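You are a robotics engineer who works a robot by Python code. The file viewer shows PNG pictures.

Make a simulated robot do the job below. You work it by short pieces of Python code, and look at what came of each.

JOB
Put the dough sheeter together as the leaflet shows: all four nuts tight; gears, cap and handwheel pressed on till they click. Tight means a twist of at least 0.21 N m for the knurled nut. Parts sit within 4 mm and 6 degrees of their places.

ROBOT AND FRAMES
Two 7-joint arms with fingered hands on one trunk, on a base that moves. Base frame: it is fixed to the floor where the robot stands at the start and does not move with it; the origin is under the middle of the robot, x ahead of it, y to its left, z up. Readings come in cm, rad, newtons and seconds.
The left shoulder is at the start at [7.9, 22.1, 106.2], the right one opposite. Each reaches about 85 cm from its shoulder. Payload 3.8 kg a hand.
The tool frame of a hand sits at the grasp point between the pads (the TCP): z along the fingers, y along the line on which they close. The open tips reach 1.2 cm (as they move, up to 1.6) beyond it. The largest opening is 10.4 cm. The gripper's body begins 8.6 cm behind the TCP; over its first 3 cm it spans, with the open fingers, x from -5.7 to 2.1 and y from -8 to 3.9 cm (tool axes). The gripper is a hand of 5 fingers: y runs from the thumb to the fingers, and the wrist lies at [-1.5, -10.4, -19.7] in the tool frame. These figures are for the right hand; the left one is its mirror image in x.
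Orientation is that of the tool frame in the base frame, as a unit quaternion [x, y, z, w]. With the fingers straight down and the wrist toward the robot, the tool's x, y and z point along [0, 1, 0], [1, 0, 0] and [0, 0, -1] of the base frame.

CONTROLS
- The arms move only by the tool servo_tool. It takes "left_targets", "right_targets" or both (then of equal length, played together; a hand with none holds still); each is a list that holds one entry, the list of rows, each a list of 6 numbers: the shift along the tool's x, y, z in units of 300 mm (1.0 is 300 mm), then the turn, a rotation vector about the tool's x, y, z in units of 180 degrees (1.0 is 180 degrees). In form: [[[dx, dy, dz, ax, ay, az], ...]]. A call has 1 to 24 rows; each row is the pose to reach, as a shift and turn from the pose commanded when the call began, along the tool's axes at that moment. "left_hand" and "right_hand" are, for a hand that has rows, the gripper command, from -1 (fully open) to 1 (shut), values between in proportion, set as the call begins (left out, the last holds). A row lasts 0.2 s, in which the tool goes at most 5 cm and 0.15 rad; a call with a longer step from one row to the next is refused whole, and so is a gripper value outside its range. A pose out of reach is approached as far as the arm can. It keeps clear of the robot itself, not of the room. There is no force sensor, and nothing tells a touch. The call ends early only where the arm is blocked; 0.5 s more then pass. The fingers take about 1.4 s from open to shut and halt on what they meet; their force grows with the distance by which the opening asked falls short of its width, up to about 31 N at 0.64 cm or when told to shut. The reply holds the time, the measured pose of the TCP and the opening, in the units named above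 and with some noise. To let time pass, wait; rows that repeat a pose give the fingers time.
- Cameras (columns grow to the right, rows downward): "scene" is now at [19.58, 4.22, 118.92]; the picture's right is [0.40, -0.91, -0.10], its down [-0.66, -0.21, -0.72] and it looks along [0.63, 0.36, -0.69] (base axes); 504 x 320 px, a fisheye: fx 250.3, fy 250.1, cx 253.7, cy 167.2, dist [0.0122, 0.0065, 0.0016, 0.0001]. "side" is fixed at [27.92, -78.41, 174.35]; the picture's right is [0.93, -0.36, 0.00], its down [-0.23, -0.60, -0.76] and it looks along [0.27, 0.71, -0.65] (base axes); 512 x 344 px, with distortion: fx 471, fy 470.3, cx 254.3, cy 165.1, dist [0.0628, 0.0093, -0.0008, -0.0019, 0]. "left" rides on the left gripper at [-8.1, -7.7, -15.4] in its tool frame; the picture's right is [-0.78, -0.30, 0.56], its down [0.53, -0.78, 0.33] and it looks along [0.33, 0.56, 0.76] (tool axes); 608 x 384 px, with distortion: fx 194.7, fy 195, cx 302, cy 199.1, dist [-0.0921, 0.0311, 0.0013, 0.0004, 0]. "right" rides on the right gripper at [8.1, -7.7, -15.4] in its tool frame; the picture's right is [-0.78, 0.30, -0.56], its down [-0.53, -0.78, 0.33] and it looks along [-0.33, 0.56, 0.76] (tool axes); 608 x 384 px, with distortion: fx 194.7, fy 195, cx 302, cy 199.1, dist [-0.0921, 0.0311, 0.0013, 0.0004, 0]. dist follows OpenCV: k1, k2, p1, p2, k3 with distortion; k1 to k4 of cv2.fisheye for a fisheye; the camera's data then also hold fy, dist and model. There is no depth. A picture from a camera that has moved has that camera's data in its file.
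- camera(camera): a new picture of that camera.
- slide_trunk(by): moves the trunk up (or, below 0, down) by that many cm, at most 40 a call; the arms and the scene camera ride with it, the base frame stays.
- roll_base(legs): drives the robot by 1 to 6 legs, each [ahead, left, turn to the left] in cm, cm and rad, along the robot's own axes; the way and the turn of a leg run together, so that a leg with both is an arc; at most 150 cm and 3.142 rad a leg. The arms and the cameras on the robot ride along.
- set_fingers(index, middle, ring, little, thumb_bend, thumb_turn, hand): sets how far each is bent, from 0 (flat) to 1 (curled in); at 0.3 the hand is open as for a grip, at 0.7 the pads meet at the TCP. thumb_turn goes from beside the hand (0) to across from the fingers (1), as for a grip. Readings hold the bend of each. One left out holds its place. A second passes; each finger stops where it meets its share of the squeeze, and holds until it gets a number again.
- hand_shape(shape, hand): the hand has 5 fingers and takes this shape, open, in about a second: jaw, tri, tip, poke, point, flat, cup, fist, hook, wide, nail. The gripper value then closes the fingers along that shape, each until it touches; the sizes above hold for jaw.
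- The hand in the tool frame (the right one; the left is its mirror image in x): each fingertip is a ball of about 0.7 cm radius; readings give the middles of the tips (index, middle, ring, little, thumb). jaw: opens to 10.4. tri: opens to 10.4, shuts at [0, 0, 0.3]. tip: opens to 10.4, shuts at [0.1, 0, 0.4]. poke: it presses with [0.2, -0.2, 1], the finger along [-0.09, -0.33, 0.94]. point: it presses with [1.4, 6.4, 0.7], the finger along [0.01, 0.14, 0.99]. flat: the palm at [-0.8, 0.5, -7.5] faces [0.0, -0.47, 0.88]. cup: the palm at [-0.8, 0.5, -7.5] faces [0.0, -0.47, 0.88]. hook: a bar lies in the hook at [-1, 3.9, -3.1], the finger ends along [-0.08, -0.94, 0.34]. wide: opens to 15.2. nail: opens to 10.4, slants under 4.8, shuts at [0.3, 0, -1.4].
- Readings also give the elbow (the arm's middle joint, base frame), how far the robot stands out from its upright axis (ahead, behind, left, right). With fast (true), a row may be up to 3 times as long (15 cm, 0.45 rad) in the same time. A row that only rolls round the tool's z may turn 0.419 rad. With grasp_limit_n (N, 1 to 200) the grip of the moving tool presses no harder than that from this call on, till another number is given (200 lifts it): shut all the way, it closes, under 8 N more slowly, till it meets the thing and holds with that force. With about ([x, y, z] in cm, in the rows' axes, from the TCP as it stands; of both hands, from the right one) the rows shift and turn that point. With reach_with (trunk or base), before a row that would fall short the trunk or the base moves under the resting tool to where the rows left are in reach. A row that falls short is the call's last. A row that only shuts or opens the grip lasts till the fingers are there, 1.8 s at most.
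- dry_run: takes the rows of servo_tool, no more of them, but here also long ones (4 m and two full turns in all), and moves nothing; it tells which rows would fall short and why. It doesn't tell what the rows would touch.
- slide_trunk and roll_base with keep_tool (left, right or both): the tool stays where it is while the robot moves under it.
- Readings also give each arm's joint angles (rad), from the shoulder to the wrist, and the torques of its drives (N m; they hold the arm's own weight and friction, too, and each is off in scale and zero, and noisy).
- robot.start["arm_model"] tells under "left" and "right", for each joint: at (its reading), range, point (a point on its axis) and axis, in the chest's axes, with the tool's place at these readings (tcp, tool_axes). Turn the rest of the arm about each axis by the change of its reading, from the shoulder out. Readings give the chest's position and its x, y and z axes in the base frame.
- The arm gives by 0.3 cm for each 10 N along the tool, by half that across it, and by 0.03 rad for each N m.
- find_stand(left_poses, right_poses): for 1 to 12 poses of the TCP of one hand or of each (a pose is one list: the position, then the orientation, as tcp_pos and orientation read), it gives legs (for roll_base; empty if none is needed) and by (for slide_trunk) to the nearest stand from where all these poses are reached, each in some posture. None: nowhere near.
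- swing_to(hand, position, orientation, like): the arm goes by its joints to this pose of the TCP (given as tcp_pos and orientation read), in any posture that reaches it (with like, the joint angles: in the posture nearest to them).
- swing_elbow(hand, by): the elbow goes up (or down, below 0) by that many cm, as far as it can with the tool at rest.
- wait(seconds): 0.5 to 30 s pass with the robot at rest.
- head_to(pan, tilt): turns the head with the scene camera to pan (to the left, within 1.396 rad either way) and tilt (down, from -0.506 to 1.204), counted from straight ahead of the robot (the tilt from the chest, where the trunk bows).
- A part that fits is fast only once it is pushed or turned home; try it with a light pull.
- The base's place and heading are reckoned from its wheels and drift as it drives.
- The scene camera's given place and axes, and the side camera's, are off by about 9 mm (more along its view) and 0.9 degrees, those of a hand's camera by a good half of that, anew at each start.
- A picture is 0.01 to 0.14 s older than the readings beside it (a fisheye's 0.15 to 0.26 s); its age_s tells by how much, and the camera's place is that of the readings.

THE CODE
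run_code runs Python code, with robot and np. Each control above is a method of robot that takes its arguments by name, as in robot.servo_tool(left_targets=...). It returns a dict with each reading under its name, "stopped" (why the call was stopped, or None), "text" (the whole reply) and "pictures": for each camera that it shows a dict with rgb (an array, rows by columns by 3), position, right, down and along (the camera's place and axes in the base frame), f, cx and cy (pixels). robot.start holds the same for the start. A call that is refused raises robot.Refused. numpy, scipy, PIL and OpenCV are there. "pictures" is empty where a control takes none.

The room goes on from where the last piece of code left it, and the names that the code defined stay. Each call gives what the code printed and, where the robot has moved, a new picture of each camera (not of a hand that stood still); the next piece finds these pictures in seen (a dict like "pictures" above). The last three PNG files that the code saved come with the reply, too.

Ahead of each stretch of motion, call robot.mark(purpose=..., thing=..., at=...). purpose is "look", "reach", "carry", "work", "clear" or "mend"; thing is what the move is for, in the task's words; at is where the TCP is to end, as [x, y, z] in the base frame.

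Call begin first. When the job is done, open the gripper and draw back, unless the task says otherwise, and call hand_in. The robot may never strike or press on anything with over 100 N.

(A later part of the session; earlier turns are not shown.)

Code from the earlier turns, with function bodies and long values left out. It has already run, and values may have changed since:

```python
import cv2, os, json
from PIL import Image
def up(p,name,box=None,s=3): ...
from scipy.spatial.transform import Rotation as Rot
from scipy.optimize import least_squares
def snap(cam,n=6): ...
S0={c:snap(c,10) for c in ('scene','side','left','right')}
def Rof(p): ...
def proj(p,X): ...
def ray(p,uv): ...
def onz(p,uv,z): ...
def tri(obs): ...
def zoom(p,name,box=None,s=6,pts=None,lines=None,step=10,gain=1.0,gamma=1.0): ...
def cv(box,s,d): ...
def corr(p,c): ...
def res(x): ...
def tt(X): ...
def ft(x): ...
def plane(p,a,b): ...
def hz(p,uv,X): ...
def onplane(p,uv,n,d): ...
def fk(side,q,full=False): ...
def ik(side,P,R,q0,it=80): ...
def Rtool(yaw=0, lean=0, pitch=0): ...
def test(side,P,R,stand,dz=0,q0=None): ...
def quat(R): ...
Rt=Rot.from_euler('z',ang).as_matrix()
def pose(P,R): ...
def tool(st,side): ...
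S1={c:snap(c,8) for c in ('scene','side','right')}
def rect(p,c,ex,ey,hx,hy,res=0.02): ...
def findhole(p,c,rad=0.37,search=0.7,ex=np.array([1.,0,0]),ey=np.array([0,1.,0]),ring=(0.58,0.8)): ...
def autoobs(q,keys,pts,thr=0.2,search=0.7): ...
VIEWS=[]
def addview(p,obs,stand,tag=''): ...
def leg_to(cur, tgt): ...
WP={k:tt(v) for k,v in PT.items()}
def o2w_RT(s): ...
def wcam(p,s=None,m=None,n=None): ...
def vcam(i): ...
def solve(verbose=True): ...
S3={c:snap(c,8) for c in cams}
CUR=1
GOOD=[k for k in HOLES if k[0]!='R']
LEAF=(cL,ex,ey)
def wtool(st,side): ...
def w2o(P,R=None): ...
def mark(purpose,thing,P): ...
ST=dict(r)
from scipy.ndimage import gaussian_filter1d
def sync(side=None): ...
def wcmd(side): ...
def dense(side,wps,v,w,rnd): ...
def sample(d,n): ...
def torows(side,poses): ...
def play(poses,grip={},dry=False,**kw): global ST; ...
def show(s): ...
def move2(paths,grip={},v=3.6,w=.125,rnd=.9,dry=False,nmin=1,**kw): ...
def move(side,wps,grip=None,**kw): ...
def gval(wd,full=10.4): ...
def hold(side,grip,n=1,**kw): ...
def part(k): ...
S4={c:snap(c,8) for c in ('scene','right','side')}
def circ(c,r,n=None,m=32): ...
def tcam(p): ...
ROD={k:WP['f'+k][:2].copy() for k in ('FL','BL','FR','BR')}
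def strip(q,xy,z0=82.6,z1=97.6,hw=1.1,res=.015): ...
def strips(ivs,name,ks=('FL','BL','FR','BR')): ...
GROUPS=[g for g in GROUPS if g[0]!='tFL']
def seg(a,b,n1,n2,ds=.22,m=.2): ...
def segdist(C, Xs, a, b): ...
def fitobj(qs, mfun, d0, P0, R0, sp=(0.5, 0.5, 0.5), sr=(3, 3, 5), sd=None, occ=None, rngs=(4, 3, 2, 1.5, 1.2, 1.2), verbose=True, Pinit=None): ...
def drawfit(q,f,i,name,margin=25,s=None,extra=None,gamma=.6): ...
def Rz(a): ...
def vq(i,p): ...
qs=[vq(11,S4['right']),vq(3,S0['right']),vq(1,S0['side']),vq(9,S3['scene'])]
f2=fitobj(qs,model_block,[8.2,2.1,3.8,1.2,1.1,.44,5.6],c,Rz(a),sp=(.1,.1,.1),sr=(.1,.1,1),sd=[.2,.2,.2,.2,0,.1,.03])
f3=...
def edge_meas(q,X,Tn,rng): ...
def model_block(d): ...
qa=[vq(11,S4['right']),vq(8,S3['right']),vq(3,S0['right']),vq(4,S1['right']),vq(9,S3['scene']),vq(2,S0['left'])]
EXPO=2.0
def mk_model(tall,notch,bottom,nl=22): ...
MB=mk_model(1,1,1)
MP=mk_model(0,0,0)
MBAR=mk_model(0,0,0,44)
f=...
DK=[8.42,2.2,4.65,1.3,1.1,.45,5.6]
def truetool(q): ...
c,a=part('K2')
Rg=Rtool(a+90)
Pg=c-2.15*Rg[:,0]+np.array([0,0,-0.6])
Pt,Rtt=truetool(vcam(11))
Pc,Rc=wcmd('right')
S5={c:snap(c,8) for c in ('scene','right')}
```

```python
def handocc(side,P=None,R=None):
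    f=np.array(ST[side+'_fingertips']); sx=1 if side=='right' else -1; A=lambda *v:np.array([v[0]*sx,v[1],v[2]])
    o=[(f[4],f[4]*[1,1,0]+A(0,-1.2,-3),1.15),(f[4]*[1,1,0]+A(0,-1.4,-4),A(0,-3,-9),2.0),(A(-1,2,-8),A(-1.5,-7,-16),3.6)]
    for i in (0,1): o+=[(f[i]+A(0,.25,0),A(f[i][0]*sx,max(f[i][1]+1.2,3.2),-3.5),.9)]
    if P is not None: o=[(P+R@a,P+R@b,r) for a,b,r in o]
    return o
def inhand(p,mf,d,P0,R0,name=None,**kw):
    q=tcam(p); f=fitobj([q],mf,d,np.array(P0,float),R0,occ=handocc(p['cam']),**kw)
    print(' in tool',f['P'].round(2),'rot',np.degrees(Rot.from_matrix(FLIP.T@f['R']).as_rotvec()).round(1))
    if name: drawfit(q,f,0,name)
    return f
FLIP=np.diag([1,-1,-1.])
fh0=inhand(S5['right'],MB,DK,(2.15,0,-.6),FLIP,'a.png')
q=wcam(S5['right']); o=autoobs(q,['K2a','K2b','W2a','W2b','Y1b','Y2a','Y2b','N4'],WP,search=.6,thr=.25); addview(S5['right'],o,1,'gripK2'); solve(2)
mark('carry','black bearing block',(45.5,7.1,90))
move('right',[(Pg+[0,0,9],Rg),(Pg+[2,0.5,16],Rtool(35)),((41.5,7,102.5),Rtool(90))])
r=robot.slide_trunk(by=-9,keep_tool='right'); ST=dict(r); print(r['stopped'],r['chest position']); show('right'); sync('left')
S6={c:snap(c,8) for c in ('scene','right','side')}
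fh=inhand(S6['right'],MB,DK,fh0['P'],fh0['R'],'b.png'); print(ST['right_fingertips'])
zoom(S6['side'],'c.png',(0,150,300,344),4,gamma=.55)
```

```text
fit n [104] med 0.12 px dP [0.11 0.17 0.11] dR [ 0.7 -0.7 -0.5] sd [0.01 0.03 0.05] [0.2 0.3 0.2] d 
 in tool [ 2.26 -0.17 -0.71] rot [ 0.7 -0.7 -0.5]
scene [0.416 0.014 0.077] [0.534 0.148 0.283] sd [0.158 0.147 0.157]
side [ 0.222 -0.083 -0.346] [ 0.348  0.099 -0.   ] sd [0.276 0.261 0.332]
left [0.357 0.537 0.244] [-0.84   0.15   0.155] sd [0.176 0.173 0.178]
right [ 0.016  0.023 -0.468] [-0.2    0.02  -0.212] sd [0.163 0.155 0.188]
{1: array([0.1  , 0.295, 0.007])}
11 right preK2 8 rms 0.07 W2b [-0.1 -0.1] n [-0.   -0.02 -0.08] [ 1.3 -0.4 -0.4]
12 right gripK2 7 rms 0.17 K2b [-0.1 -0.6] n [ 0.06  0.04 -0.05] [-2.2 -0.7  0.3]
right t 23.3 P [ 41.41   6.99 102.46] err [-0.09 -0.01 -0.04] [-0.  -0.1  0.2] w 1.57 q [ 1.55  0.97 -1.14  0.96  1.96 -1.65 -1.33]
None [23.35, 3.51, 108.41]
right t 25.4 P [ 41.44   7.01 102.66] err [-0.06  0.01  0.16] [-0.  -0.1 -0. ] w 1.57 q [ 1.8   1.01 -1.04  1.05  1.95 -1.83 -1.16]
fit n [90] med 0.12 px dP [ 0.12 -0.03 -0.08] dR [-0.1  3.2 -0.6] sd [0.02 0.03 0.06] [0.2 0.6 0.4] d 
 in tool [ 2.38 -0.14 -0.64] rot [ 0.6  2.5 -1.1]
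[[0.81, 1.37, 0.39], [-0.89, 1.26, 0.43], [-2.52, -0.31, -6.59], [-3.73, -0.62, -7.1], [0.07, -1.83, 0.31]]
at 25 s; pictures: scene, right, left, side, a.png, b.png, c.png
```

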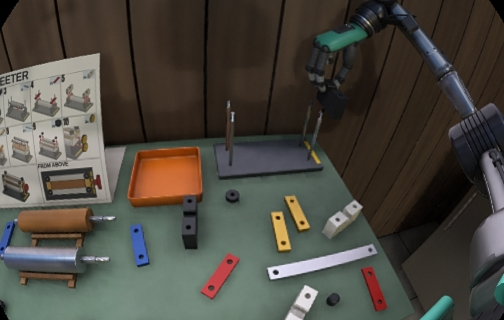

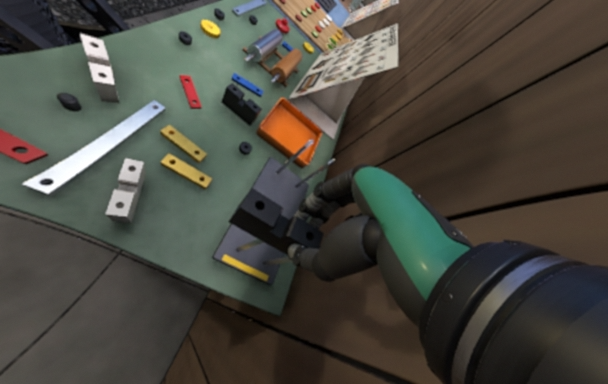

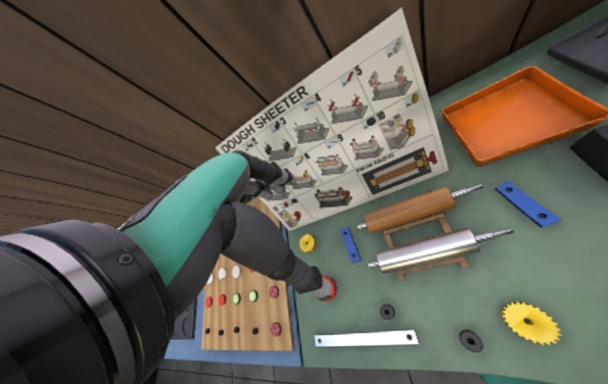

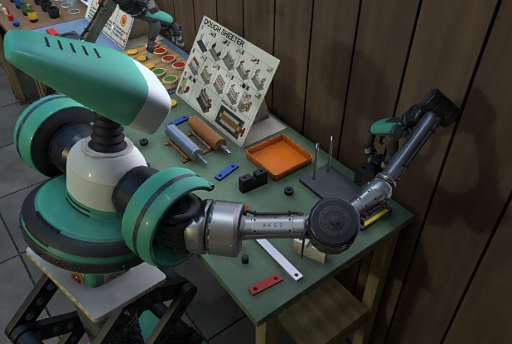

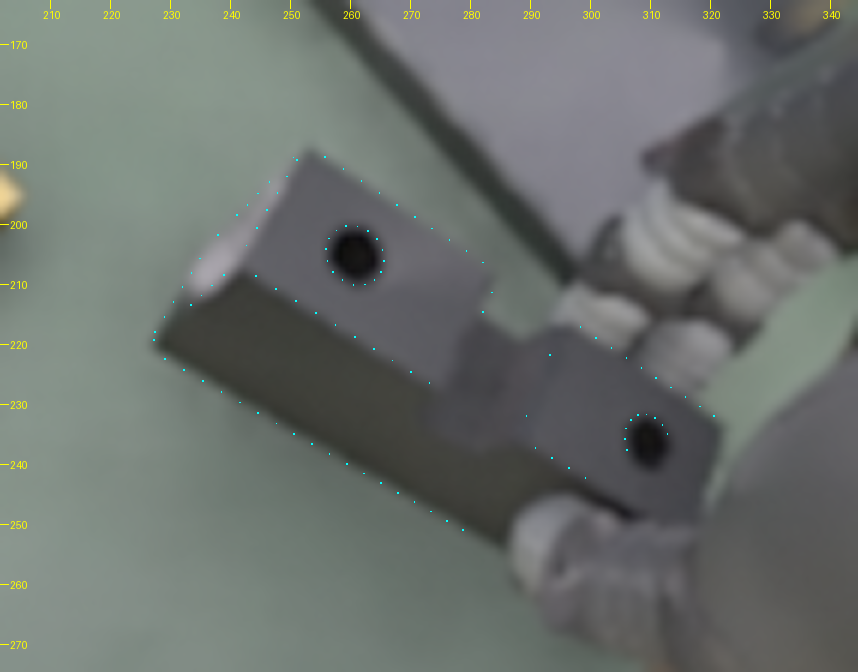

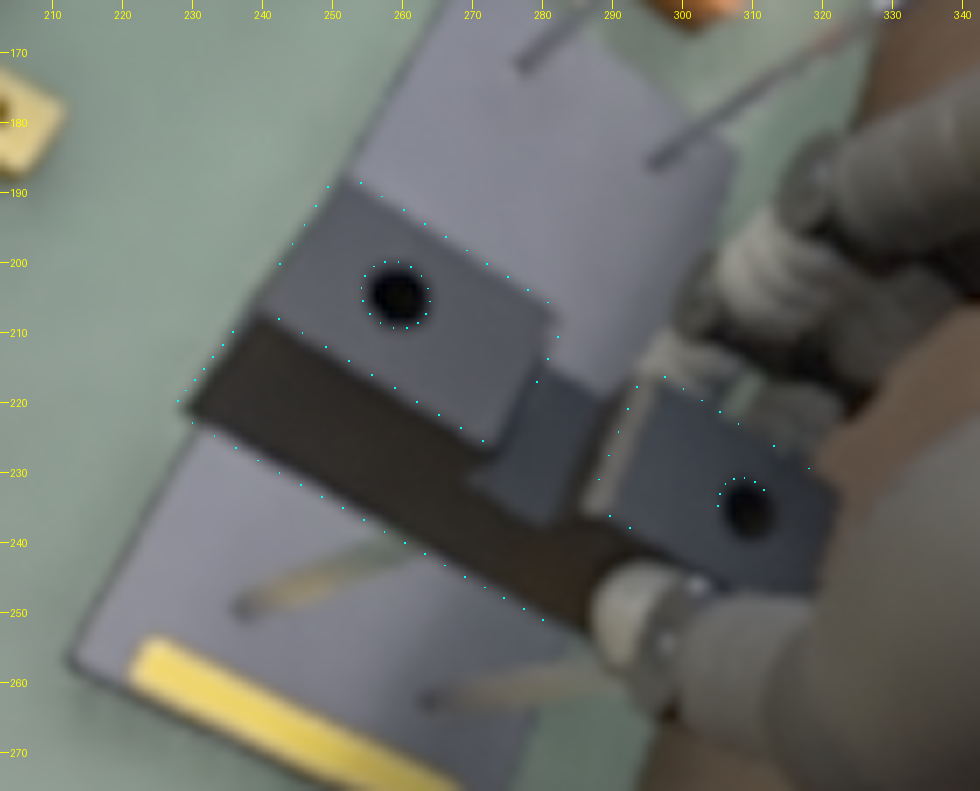

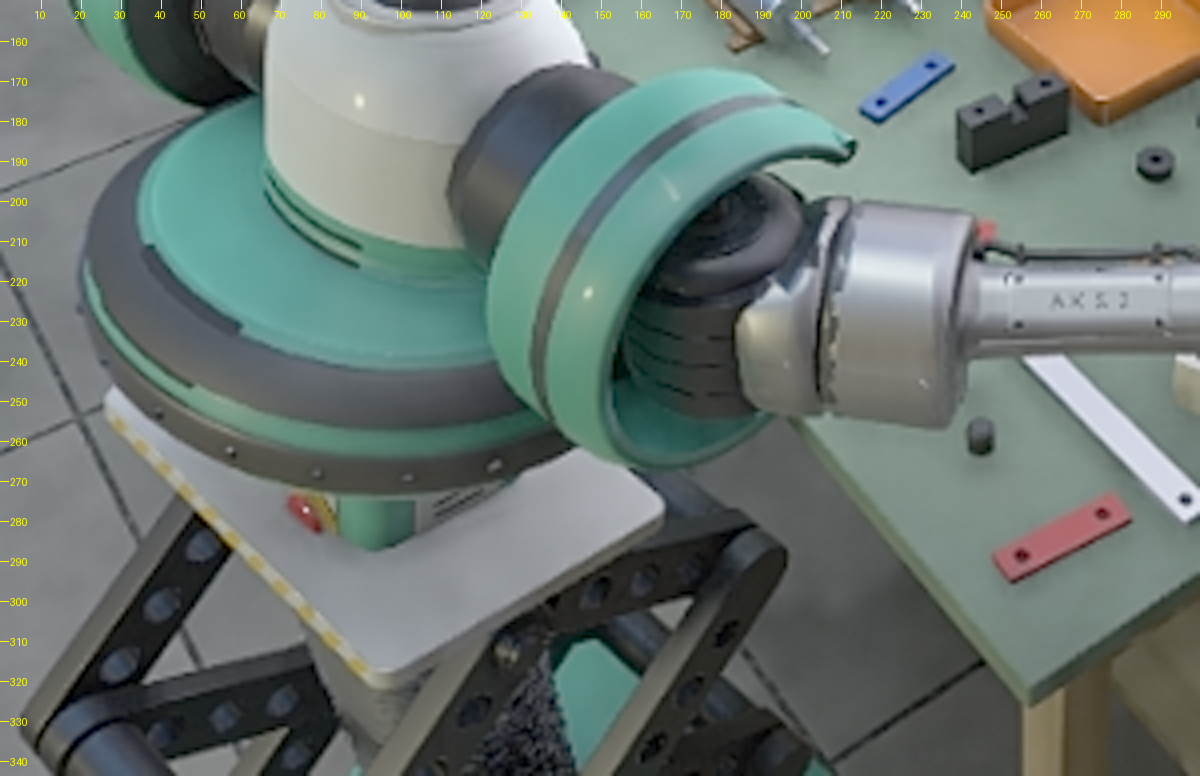

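```python
GONE={'K2'}
def avail(keys=None): return [k for k in (keys or GOOD) if k[:2] not in GONE]
def pnp(p,obs,sig=(.12,.004),verbose=True):
    ks=list(obs); X=np.array([WP[k] for k in ks]); U=np.array([obs[k] for k in ks])
    f=.02 if p['cam']=='side' else 1
    if not ks: return wcam(p)
    s=least_squares(lambda n:np.r_[((proj(wcam(p,n=n),X)-U)/.2).ravel(),n[:3]/sig[0]/f,n[3:]/sig[1]/f],np.zeros(6),loss='cauchy',f_scale=1.5)
    q=wcam(p,n=s.x); e=proj(q,X)-U
    if verbose: print(' pnp',p['cam'],len(ks),'med %.2f max %.1f'%(np.median(np.abs(e)),np.abs(e).max()),s.x[:3].round(2),(s.x[3:]*1e3).round(1))
    return q
def locate(p,add=None,search=.7,extra={}):
    q=wcam(p); o=autoobs(q,avail(),WP,search=search,thr=.28); o.update(extra); q=pnp(p,o,verbose=False)
    o={k:v for k,v in o.items() if np.abs(proj(q,WP[k])[0]-v).max()<1.0}
    if add: addview(p,o,CUR,add)
    return pnp(p,o)
q6={c:locate(S6[c],add='hov' if c!='side' else None) for c in ('right','scene','side')}
Pt,Rtt=truetool(q6['right']); print(Pt,Pt-wcmd('right')[0],np.degrees(Rot.from_matrix(Rtt@wcmd('right')[1].T).as_rotvec()))
f=fitobj([q6['right'],q6['scene']],MB,DK,Pt+Rtt@fh['P'],Rtt@fh['R'],occ=handocc('right',Pt,Rtt),rngs=(2,1.5,1.2,1,1))
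print(f['P'],Rtt.T@(f['P']-Pt),np.degrees(Rot.from_matrix(FLIP.T@Rtt.T@f['R']).as_rotvec()))
drawfit(q6['right'],f,0,'a.png'); drawfit(q6['scene'],f,1,'b.png',margin=18,gamma=.45)
q=locate(snap('left',8)); Image.fromarray(np.clip(rect(q,tt(LEAF[0]),Rt.T@LEAF[1],Rt.T@LEAF[2],22,16,.03)[0]*1.2,0,255).astype(np.uint8)).save('c.png')
```

```text
pnp right 16 med 0.13 max 0.8 [ 0.06 -0.36  0.2 ] [-5.5 -0.6 -0.8]
 pnp scene 15 med 0.05 max 0.2 [ 0.1   0.05 -0.11] [-0.1  0.9 -1.8]
 pnp side 9 med 0.07 max 0.4 [ 0. -0. -0.] [-0. -0. -0.]
[ 41.42    6.778 102.78 ] [-0.08  -0.222  0.28 ] [-0.228 -0.222  0.029]
fit n [85, 81] med 0.21 px dP [-0.05 -0.12 -0.26] dR [ 0.3 -0.5  0.2] sd [0.01 0.02 0.02] [0.2 0.4 0.3] d 
[ 39.101   6.758 103.15 ] [ 2.317 -0.021 -0.38 ] [ 0.907  1.98  -0.847]
 pnp left 8 med 0.09 max 0.3 [ 0.02 -0.04 -0.02] [-1.2 -2.   0.2]
at 25 s; pictures: a.png, b.png, c.png
```

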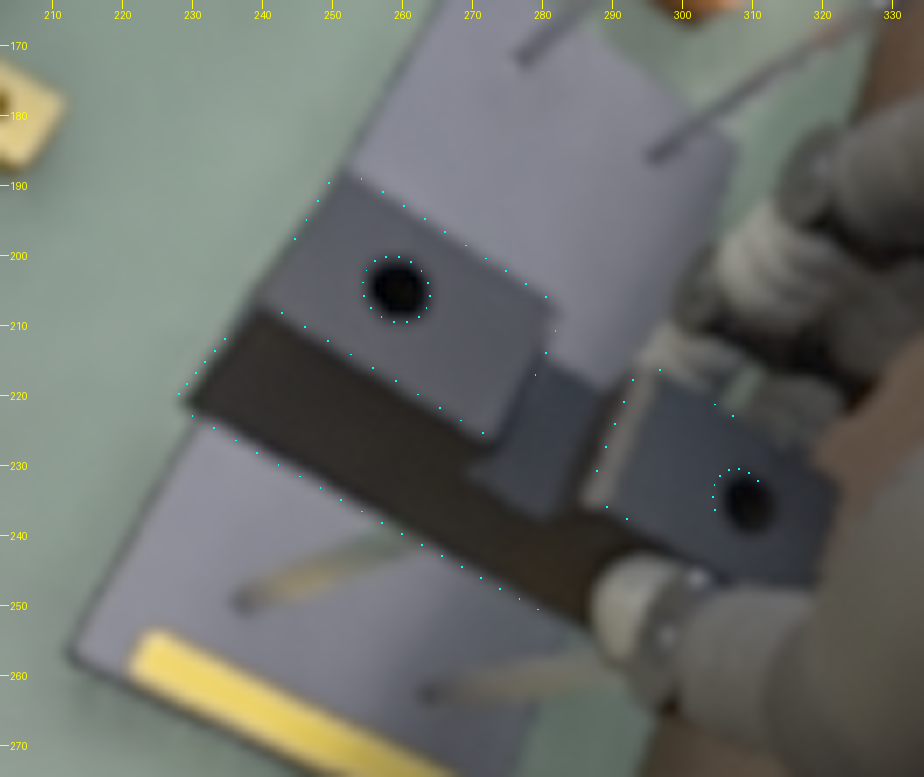

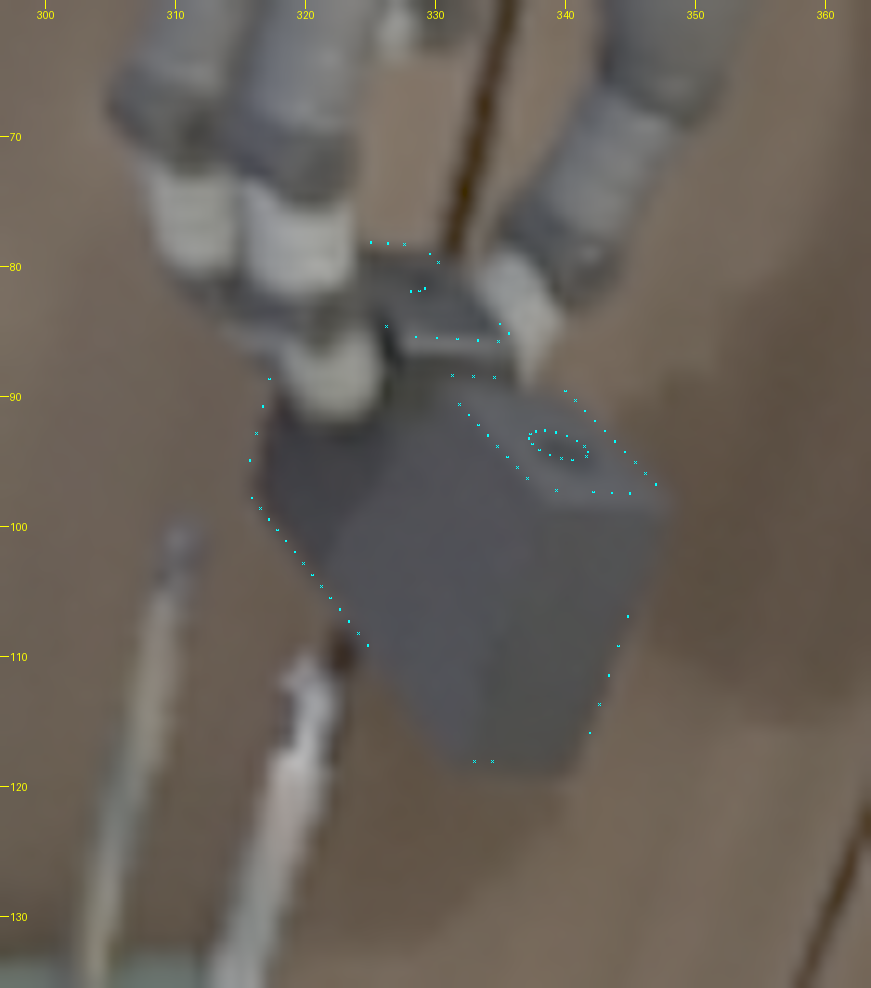

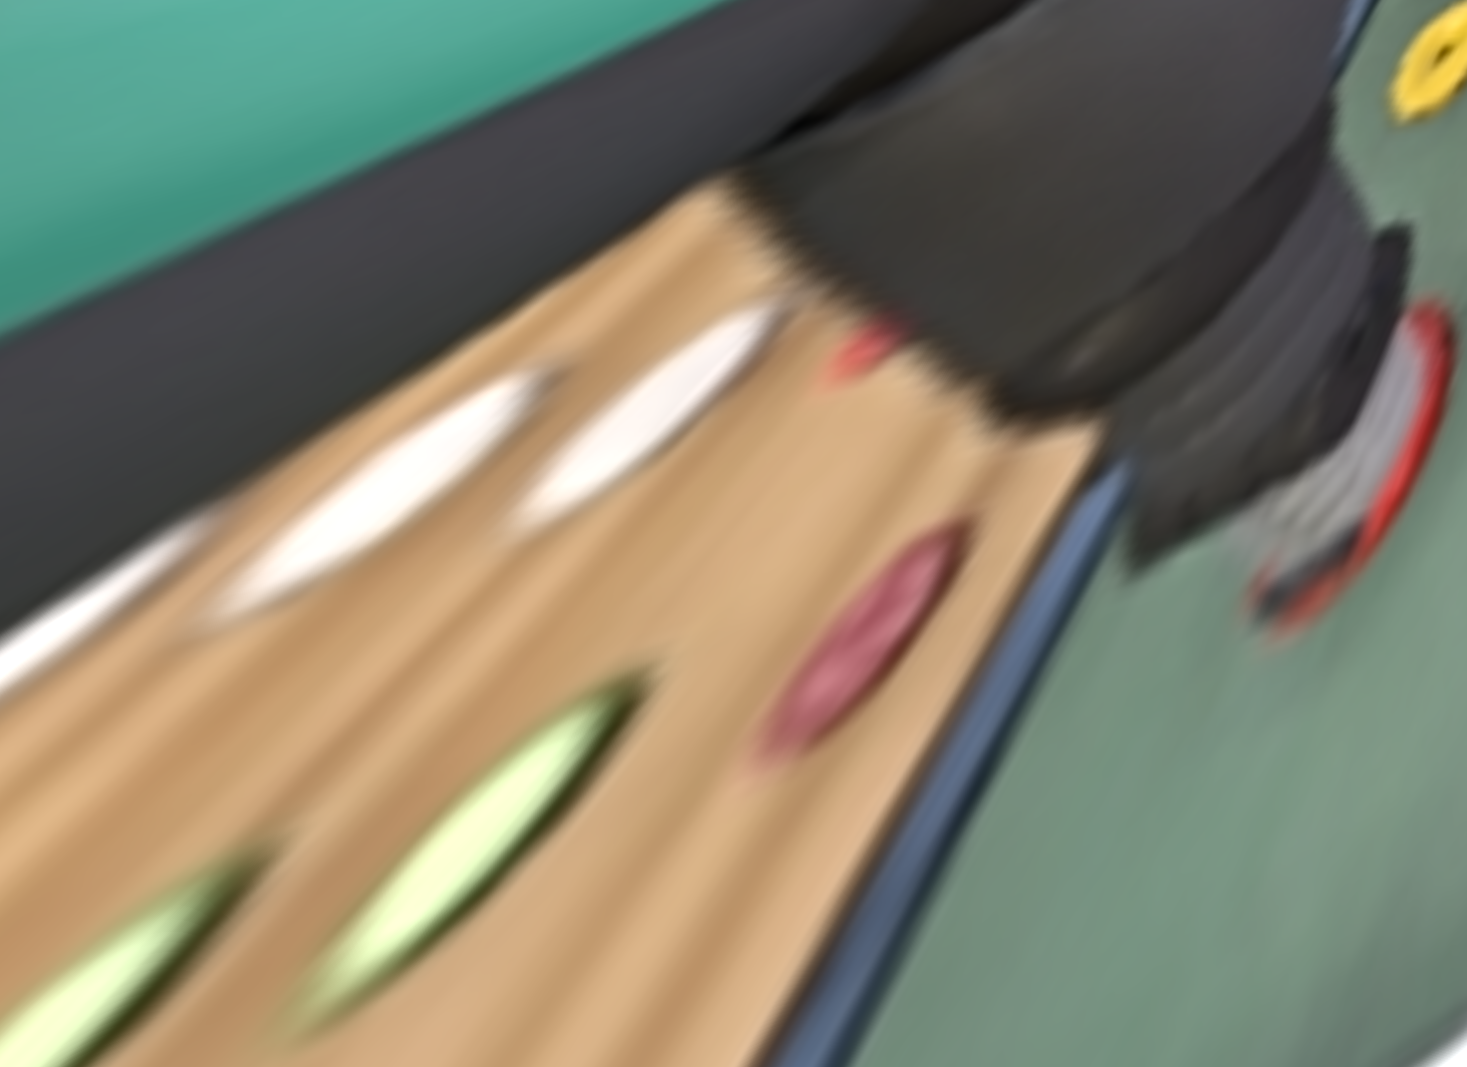

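```python
solve(3)
def base_model(d,cam=None):
    L,W,sx,sy,rr=d; X,Y,Z=np.eye(3); E=[]
    def S(a,b,n1,n2,n):
        a=np.array(a,float);b=np.array(b,float); t=(b-a)/np.linalg.norm(b-a); s=np.linspace(0,1,n+2)[1:-1,None]
        E.append(np.hstack([a+(b-a)*s,np.tile(np.r_[t,n1,n2],(n,1))]))
    for s in (-1,1):
        S((s*W/2,-L/2,0),(s*W/2,L/2,0),Z,Z,40); S((-W/2,s*L/2,0),(W/2,s*L/2,0),Z,Z,24)
    return np.vstack(E)
ivs=[(0,S0['scene']),(1,S0['side']),(2,S0['left']),(3,S0['right']),(4,S1['right']),(8,S3['right']),(9,S3['scene']),(11,S4['right']),(12,S5['right']),(13,S6['right']),(14,S6['scene'])]
print([(i,VIEWS[i]['cam'],VIEWS[i]['tag']) for i,_ in ivs])
qs=[vq(i,p) for i,p in ivs]
fb=fitobj(qs,base_model,[24.5,11.6,0,0,0],np.array([43.38,16.62,83.1]),np.eye(3),sp=(.2,.2,.2),sr=(.05,.05,1),sd=[.3,.3,0,0,0],rngs=(2,1.5,1.2,1,1)); print(fb['P'])
for k in ('fFL','fBL','fFR','fBR'): print(k,WP[k])
def setrods(c,yaw):
    for k,(a,b) in dict(FL=(-1,1),BL=(1,1),FR=(-1,-1),BR=(1,-1)).items(): ROD[k]=(c+Rz(yaw)@np.array([a*2.8,b*9.52,0]))[:2]
setrods(fb['P'],np.degrees(Rot.from_matrix(fb['R']).as_rotvec()[2])); print(ROD)
strips([13,14,11],'a.png'); drawfit(qs[9],fb,9,'b.png')
q=locate(snap('left',8)); Image.fromarray(np.clip(rect(q,*LEAF,22,16,.03)[0]*1.2,0,255).astype(np.uint8)).save('c.png')
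```

```text
scene [0.264 0.06  0.01 ] [0.479 0.191 0.233] sd [0.127 0.141 0.141]
side [ 0.023 -0.266  0.002] [ 0.304  0.047 -0.027] sd [0.238 0.245 0.263]
left [0.386 0.772 0.184] [-0.857  0.194  0.084] sd [0.154 0.15  0.16 ]
right [-0.133 -0.013 -0.695] [-0.222 -0.042 -0.301] sd [0.124 0.109 0.145]
{1: array([0.073, 0.35 , 0.007])}
12 right gripK2 7 rms 0.15 K2b [-0.1 -0.5] n [ 0.05  0.05 -0.04] [-1.5 -1.   1. ]
13 right hov 16 rms 0.17 W1a [-0.5 -0.1] n [ 0.   -0.05  0.06] [-1.8 -0.4 -1.1]
14 scene hov 15 rms 0.06 U2b [ 0.  -0.1] n [ 0.03  0.01 -0.05] [-0.2  0.9 -1.1]
[(0, 'scene', 'start'), (1, 'side', 'start'), (2, 'left', 'start'), (3, 'right', 'start'), (4, 'right', 'r1'), (8, 'right', 'A'), (9, 'scene', 'A'), (11, 'right', 'preK2'), (12, 'right', 'gripK2'), (13, 'right', 'hov'), (14, 'scene', 'hov')]
fit n [120, 128, 128, 124, 123, 97, 125, 104, 94, 94, 124] med 0.20 px dP [-0.5   0.32  0.43] dR [-0.  -0.   0.6] sd [0.01 0.01 0.01] [0.  0.  0.1] d [24.38 11.77  0.    0.    0.  ]
[42.883 16.939 83.526]
fFL [40.131 26.377 83.524]
fBL [45.734 26.396 83.531]
fFR [40.201  7.366 83.529]
fBR [45.976  7.383 83.524]
{'FL': array([39.976, 26.427]), 'BL': array([45.576, 26.489]), 'FR': array([40.189,  7.388]), 'BR': array([45.789,  7.451])}
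13 FL [ 0.97 -0.25]; 13 BL [ 0.91 -0.42]; 13 FR [ 0.75 -0.66]; 13 BR [ 0.54 -0.84]; 14 FL [-0.17 -0.99]; 14 BL [-0.15 -0.99]; 14 FR [-0.53 -0.85]; 14 BR [-0.48 -0.88]; 11 FL [ 0.67 -0.75]; 11 BL [ 0.56 -0.83]; 11 FR [-0.22 -0.97]; 11 BR [-0.17 -0.99]; 
 pnp left 8 med 0.09 max 0.2 [ 0.01 -0.06 -0.01] [-1.4 -1.6  0.3]
at 25 s; pictures: a.png, b.png, c.png
```

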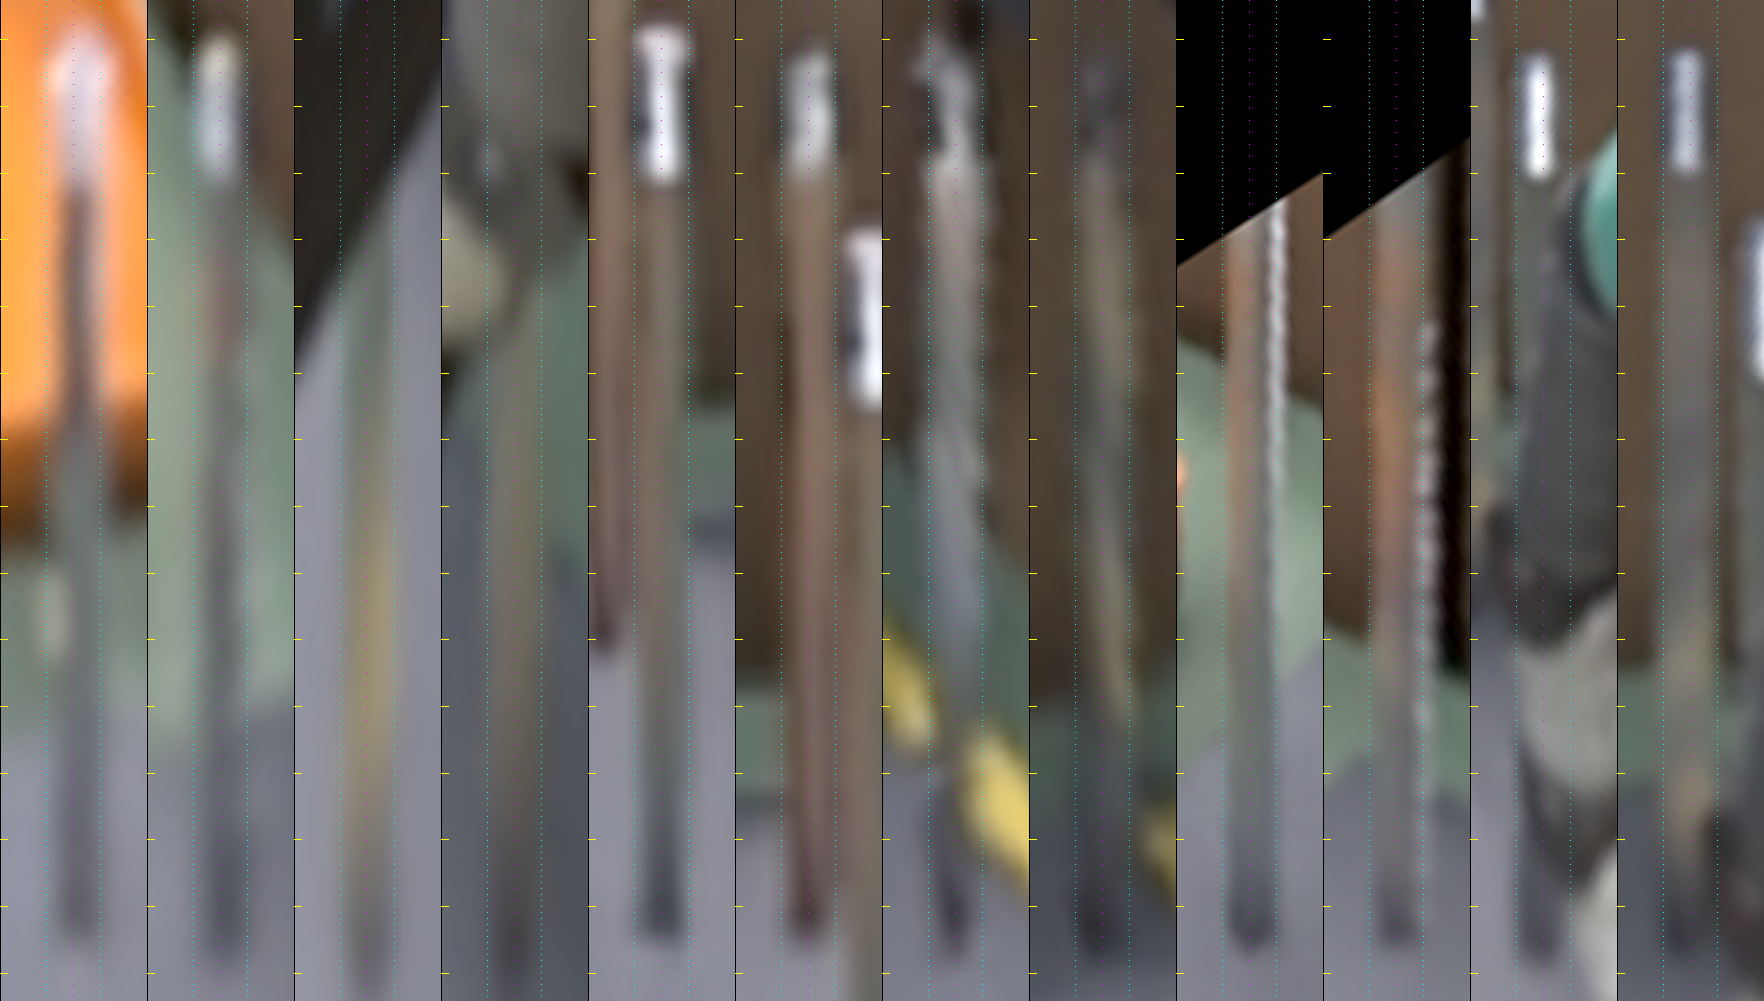

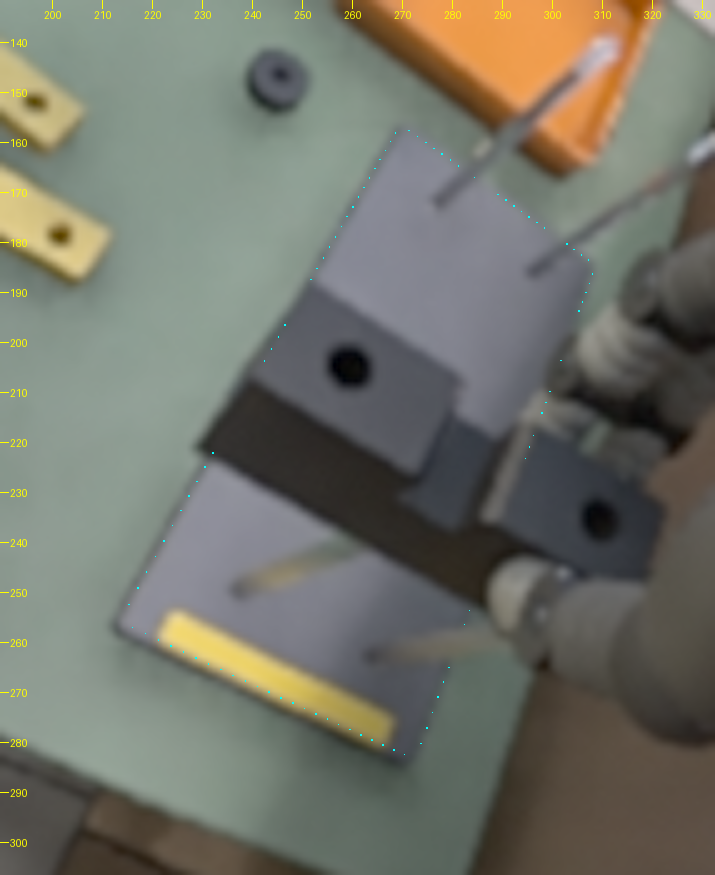

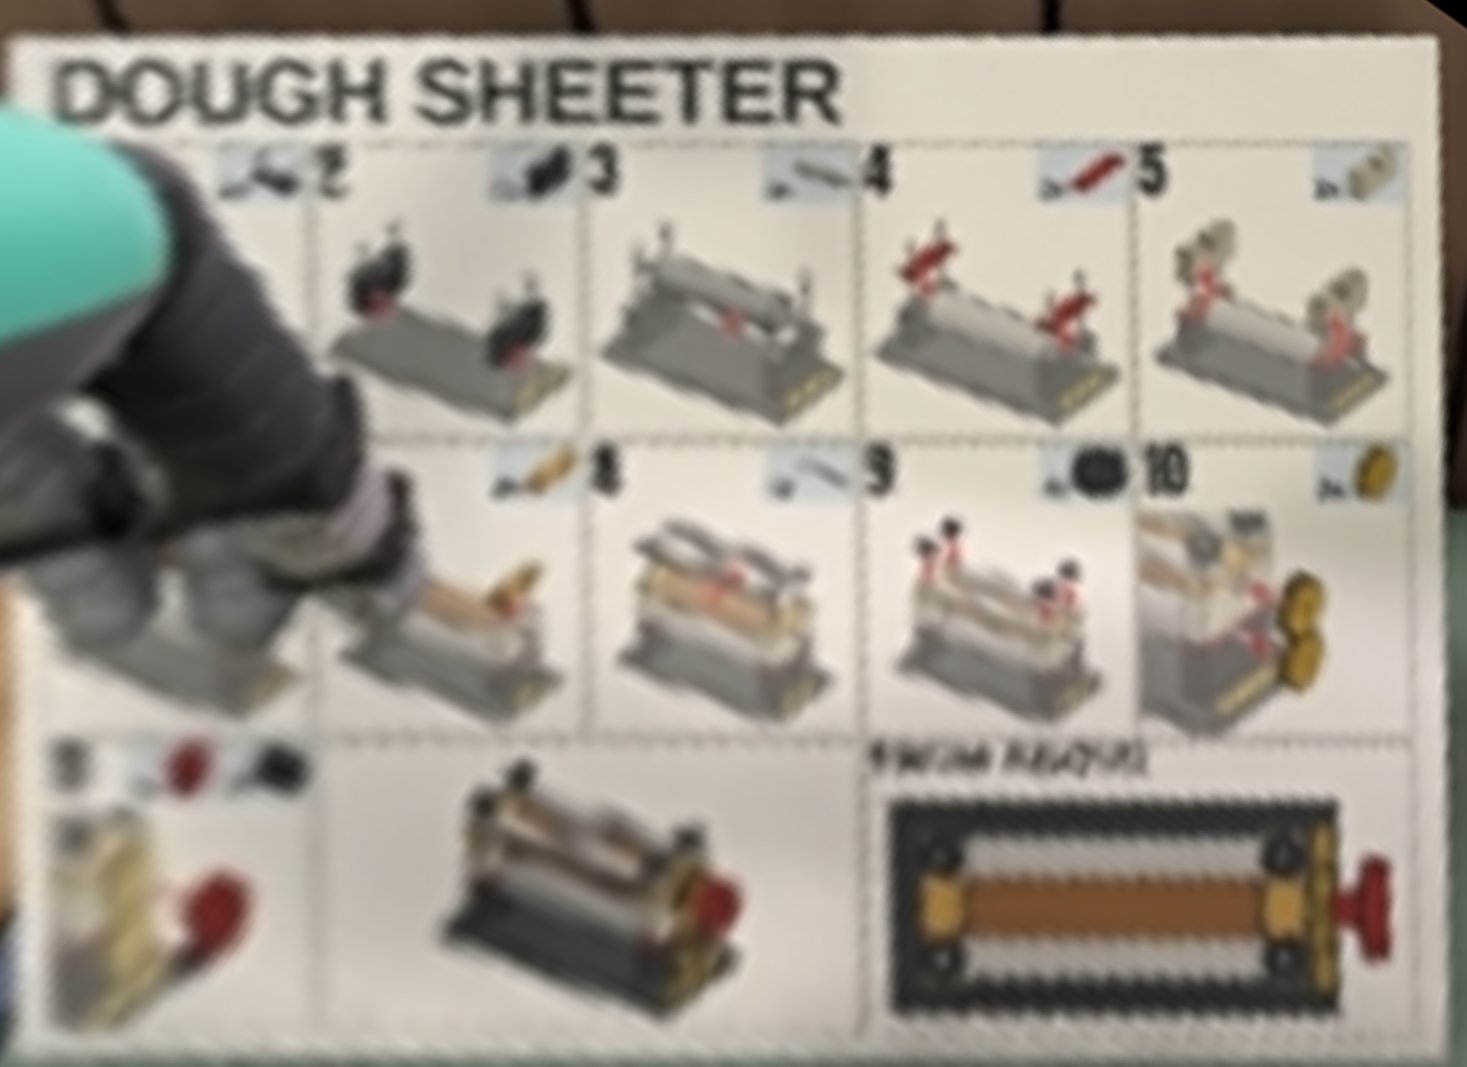

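```python
BC=np.array([42.935,16.915,83.53]); BYAW=0.45; setrods(BC,BYAW); ZT=96.9
q6={c:locate(S6[c]) for c in ('right','scene')}
Pt,Rtt=truetool(q6['right']); print(Pt,Pt-wcmd('right')[0],np.degrees(Rot.from_matrix(Rtt@wcmd('right')[1].T).as_rotvec()))
fh0=inhand(S5['right'],MB,DK,(2.15,0,-.6),FLIP)
fh=inhand(S6['right'],MB,DK,fh['P'],fh['R'],rngs=(2,1.5,1.2,1,1))
f=fitobj([q6['right'],q6['scene']],MB,DK,Pt+Rtt@fh['P'],Rtt@fh['R'],occ=handocc('right',Pt,Rtt),rngs=(2,1.5,1.2,1,1))
print(f['P'],Rtt.T@(f['P']-Pt),np.degrees(Rot.from_matrix(FLIP.T@Rtt.T@f['R']).as_rotvec()))
def drawall(q,f,name,margin=18,gamma=.5,extra=None,s=None):
    g=dict(f); g['k']=[np.arange(len(f['X']))]; return drawfit(q,g,0,name,margin=margin,gamma=gamma,extra=extra,s=s)
drawall(q6['right'],f,'a.png'); drawall(q6['scene'],f,'b.png')
def delta(side,P,R,Pw,Rw):
    # command pose that carries an object now at P,R to Pw,Rw
    Pc,Rc=wcmd(side); D=Rw@R.T; return Pw+D@(Pc-P),D@Rc
def seat(end,z): 
    m=(ROD['F'+end]+ROD['B'+end])/2; return np.r_[m,z]
Pw=seat('R',ZT+DK[2]+.5); Rw=Rz(180+BYAW); T=delta('right',f['P'],f['R'],Pw,Rw); print(T[0])
move('right',[T,(T[0]+[0,0,-11.5],T[1])],dry=True)
```

```text
pnp right 16 med 0.10 max 0.5 [-0.   -0.04  0.07] [-2.  -0.4 -1.2]
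 pnp scene 15 med 0.04 max 0.1 [ 0.03  0.01 -0.05] [-0.2  1.  -1.1]
[ 41.338   7.211 102.671] [-0.137  0.154  0.171] [-0.027 -0.212  0.006]
fit n [101] med 0.11 px dP [0.35 0.34 0.21] dR [ 0.9 -0.6 -0.4] sd [0.01 0.03 0.05] [0.2 0.3 0.2] d 
 in tool [ 2.5  -0.34 -0.81] rot [ 0.9 -0.6 -0.4]
fit n [92] med 0.11 px dP [0.21 0.16 0.1 ] dR [ 0.1  0.2 -0. ] sd [0.02 0.03 0.06] [0.2 0.6 0.4] d 
 in tool [ 2.6  -0.29 -0.72] rot [ 0.7  2.7 -1.1]
fit n [94, 91] med 0.19 px dP [-0.02 -0.07 -0.15] dR [ 0.2 -0.1  0.1] sd [0.01 0.01 0.02] [0.2 0.3 0.3] d 
[ 38.765   6.99  103.238] [ 2.571 -0.221 -0.576] [ 0.869  2.655 -1.038]
[ 45.677   7.545 101.179]
every row is in reach
right fingertips at the last pose, as now bent (base frame): [[89.8, -4.4, 89.4], [91.5, -3.9, 89.3], [93.9, -5.1, 96.2], [95.2, -4.9, 96.6], [91.6, -7.2, 89.4]]
at 25 s; pictures: scene, side, a.png, b.png
```

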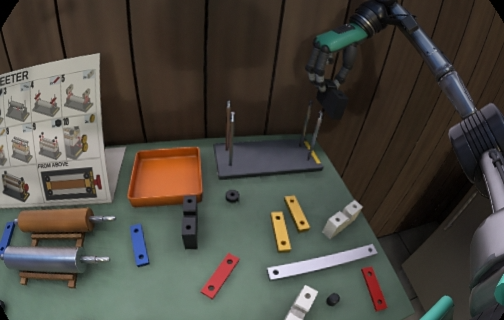

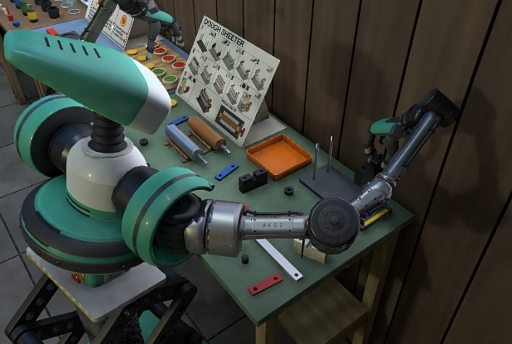

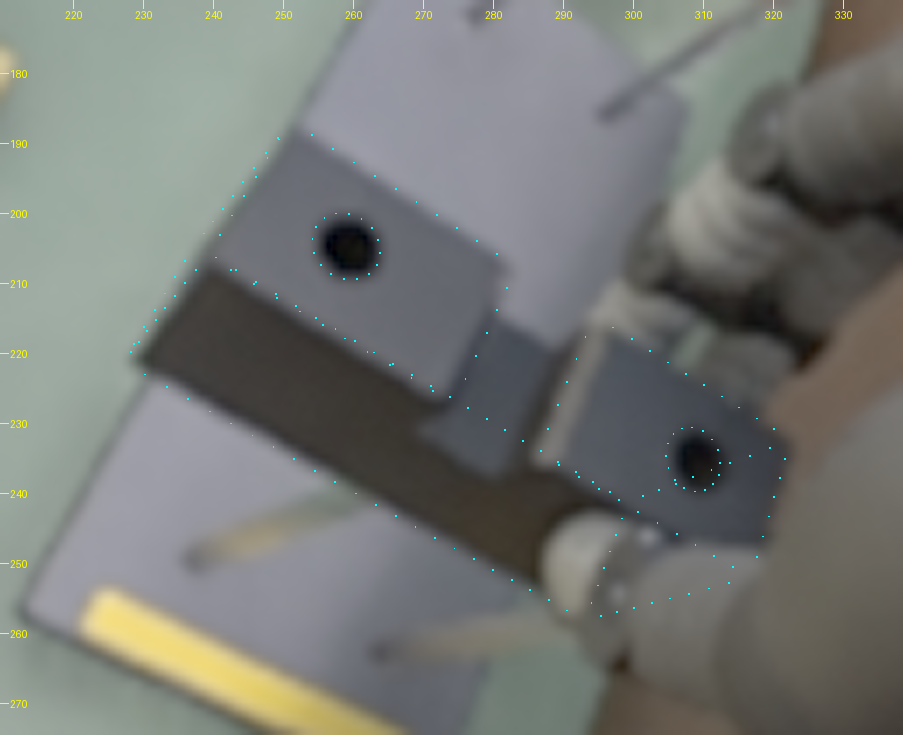

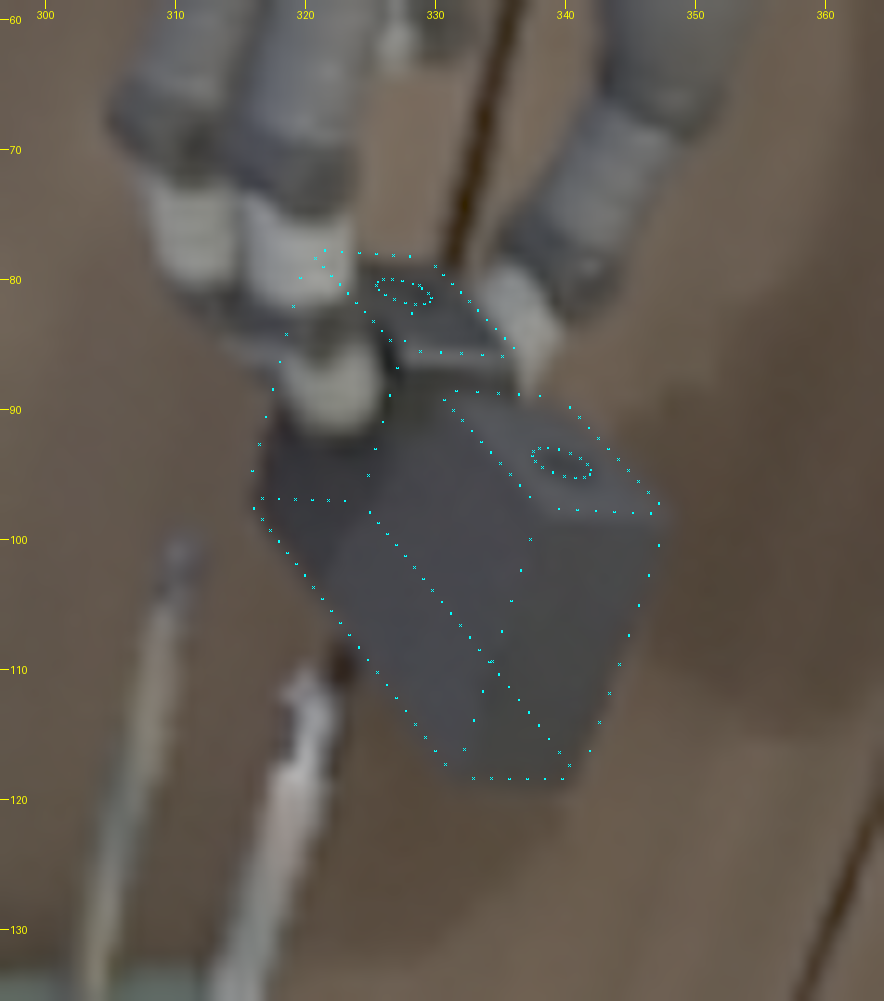

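```python
move('right',[T],v=1.5,w=.04,nmin=6)
def look(side,mf,d,fh,use=('scene',),names=('a.png','b.png'),end=None,n=8,sr=(2,2,2)):
    S={c:snap(c,n) for c in (side,)+tuple(use)}; q={c:locate(S[c]) for c in S}
    Pt,Rtt=truetool(q[side]); Pc,Rc=wcmd(side); print(' true-cmd',(Pt-Pc).round(2),np.degrees(Rot.from_matrix(Rtt@Rc.T).as_rotvec()).round(2))
    fh=inhand(S[side],mf,d,fh['P'],fh['R'],rngs=(3,2,1.5,1.2,1,1),sr=sr)
    f1=dict(fh); f1['P']=Pt+Rtt@fh['P']; f1['R']=Rtt@fh['R']; f1['X']=Pt+fh['X']@Rtt.T
    f=fitobj([q[c] for c in S],mf,d,f1['P'],f1['R'],occ=handocc(side,Pt,Rtt),rngs=(2,1.5,1.2,1,1),sr=sr) if use else f1
    for nm,g in (('hand',f1),('joint',f)):
        h=[g['P']+g['R']@np.array([s*d[6]/2,0,-d[2]]) for s in (-1,1)]
        e=[min([(x[:2]-r) for r in ROD.values()],key=np.linalg.norm) for x in h]
        print(' ',nm,'bottom holes off',np.round(e,2).tolist(),'z',np.round([x[2] for x in h],2),'tilt',np.degrees(g['R'][:2,2]).round(1))
    for c,nm in zip(S,names):
        L=[]
        for k,xy in ROD.items():
            dd=np.cross(np.r_[xy,90]-q[c]['position'],[0,0,1]); dd/=np.linalg.norm(dd)
            for sg in (-1,1):
                for z in np.arange(83.6,ZT,.8): L.append(proj(q[c],[np.r_[xy,z]+sg*.4*dd,np.r_[xy,z+.1]+sg*.4*dd]))
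        drawall(q[c],f,nm,margin=28 if c==side else 20,extra=L)
    return dict(S=S,q=q,fh=fh,f1=f1,f=f,Pt=Pt,Rt=Rtt)
K=look('right',MB,DK,fh); strips([K['q']['right'],K['q']['scene']],'c.png')
```

```text
right t 27.0 P [ 45.65   7.73 101.16] err [-0.03  0.18 -0.02] [-0.1  0.1  0. ] w 1.57 q [ 1.89  0.74 -1.09  0.56  1.84 -1.92 -1.37]
 pnp right 15 med 0.09 max 0.4 [0.01 0.06 0.09] [-2.5 -0.8 -0.1]
 pnp scene 15 med 0.05 max 0.1 [-0.02 -0.01  0.05] [ 0.2  0.1 -1.2]
 true-cmd [-0.19  0.26  0.1 ] [-0.18  0.05 -0.02]
fit n [91] med 0.12 px dP [-0.    0.01 -0.01] dR [0.  0.1 0.1] sd [0.02 0.03 0.06] [0.2 0.6 0.4] d 
 in tool [ 2.6  -0.3  -0.71] rot [ 0.7  2.8 -1. ]
fit n [90, 86] med 0.22 px dP [-0.03 -0.1  -0.2 ] dR [ 0.3  0.1 -0.1] sd [0.01 0.01 0.02] [0.2 0.4 0.3] d 
  hand bottom holes off [[-0.08, 0.04], [-0.08, 0.04]] z [97.47 97.48] tilt [ 0.1 -0. ]
  joint bottom holes off [[-0.03, 0.11], [-0.03, 0.12]] z [97.27 97.27] tilt [-0.1  0.3]
 FL [ 1.   -0.07];  BL [ 0.96 -0.27];  FR [ 0.97 -0.26];  BR [ 0.72 -0.69];  FL [-0.17 -0.99];  BL [-0.15 -0.99];  FR [-0.53 -0.85];  BR [-0.48 -0.88];
at 27 s; pictures: scene, right, side, a.png, b.png, c.png
```

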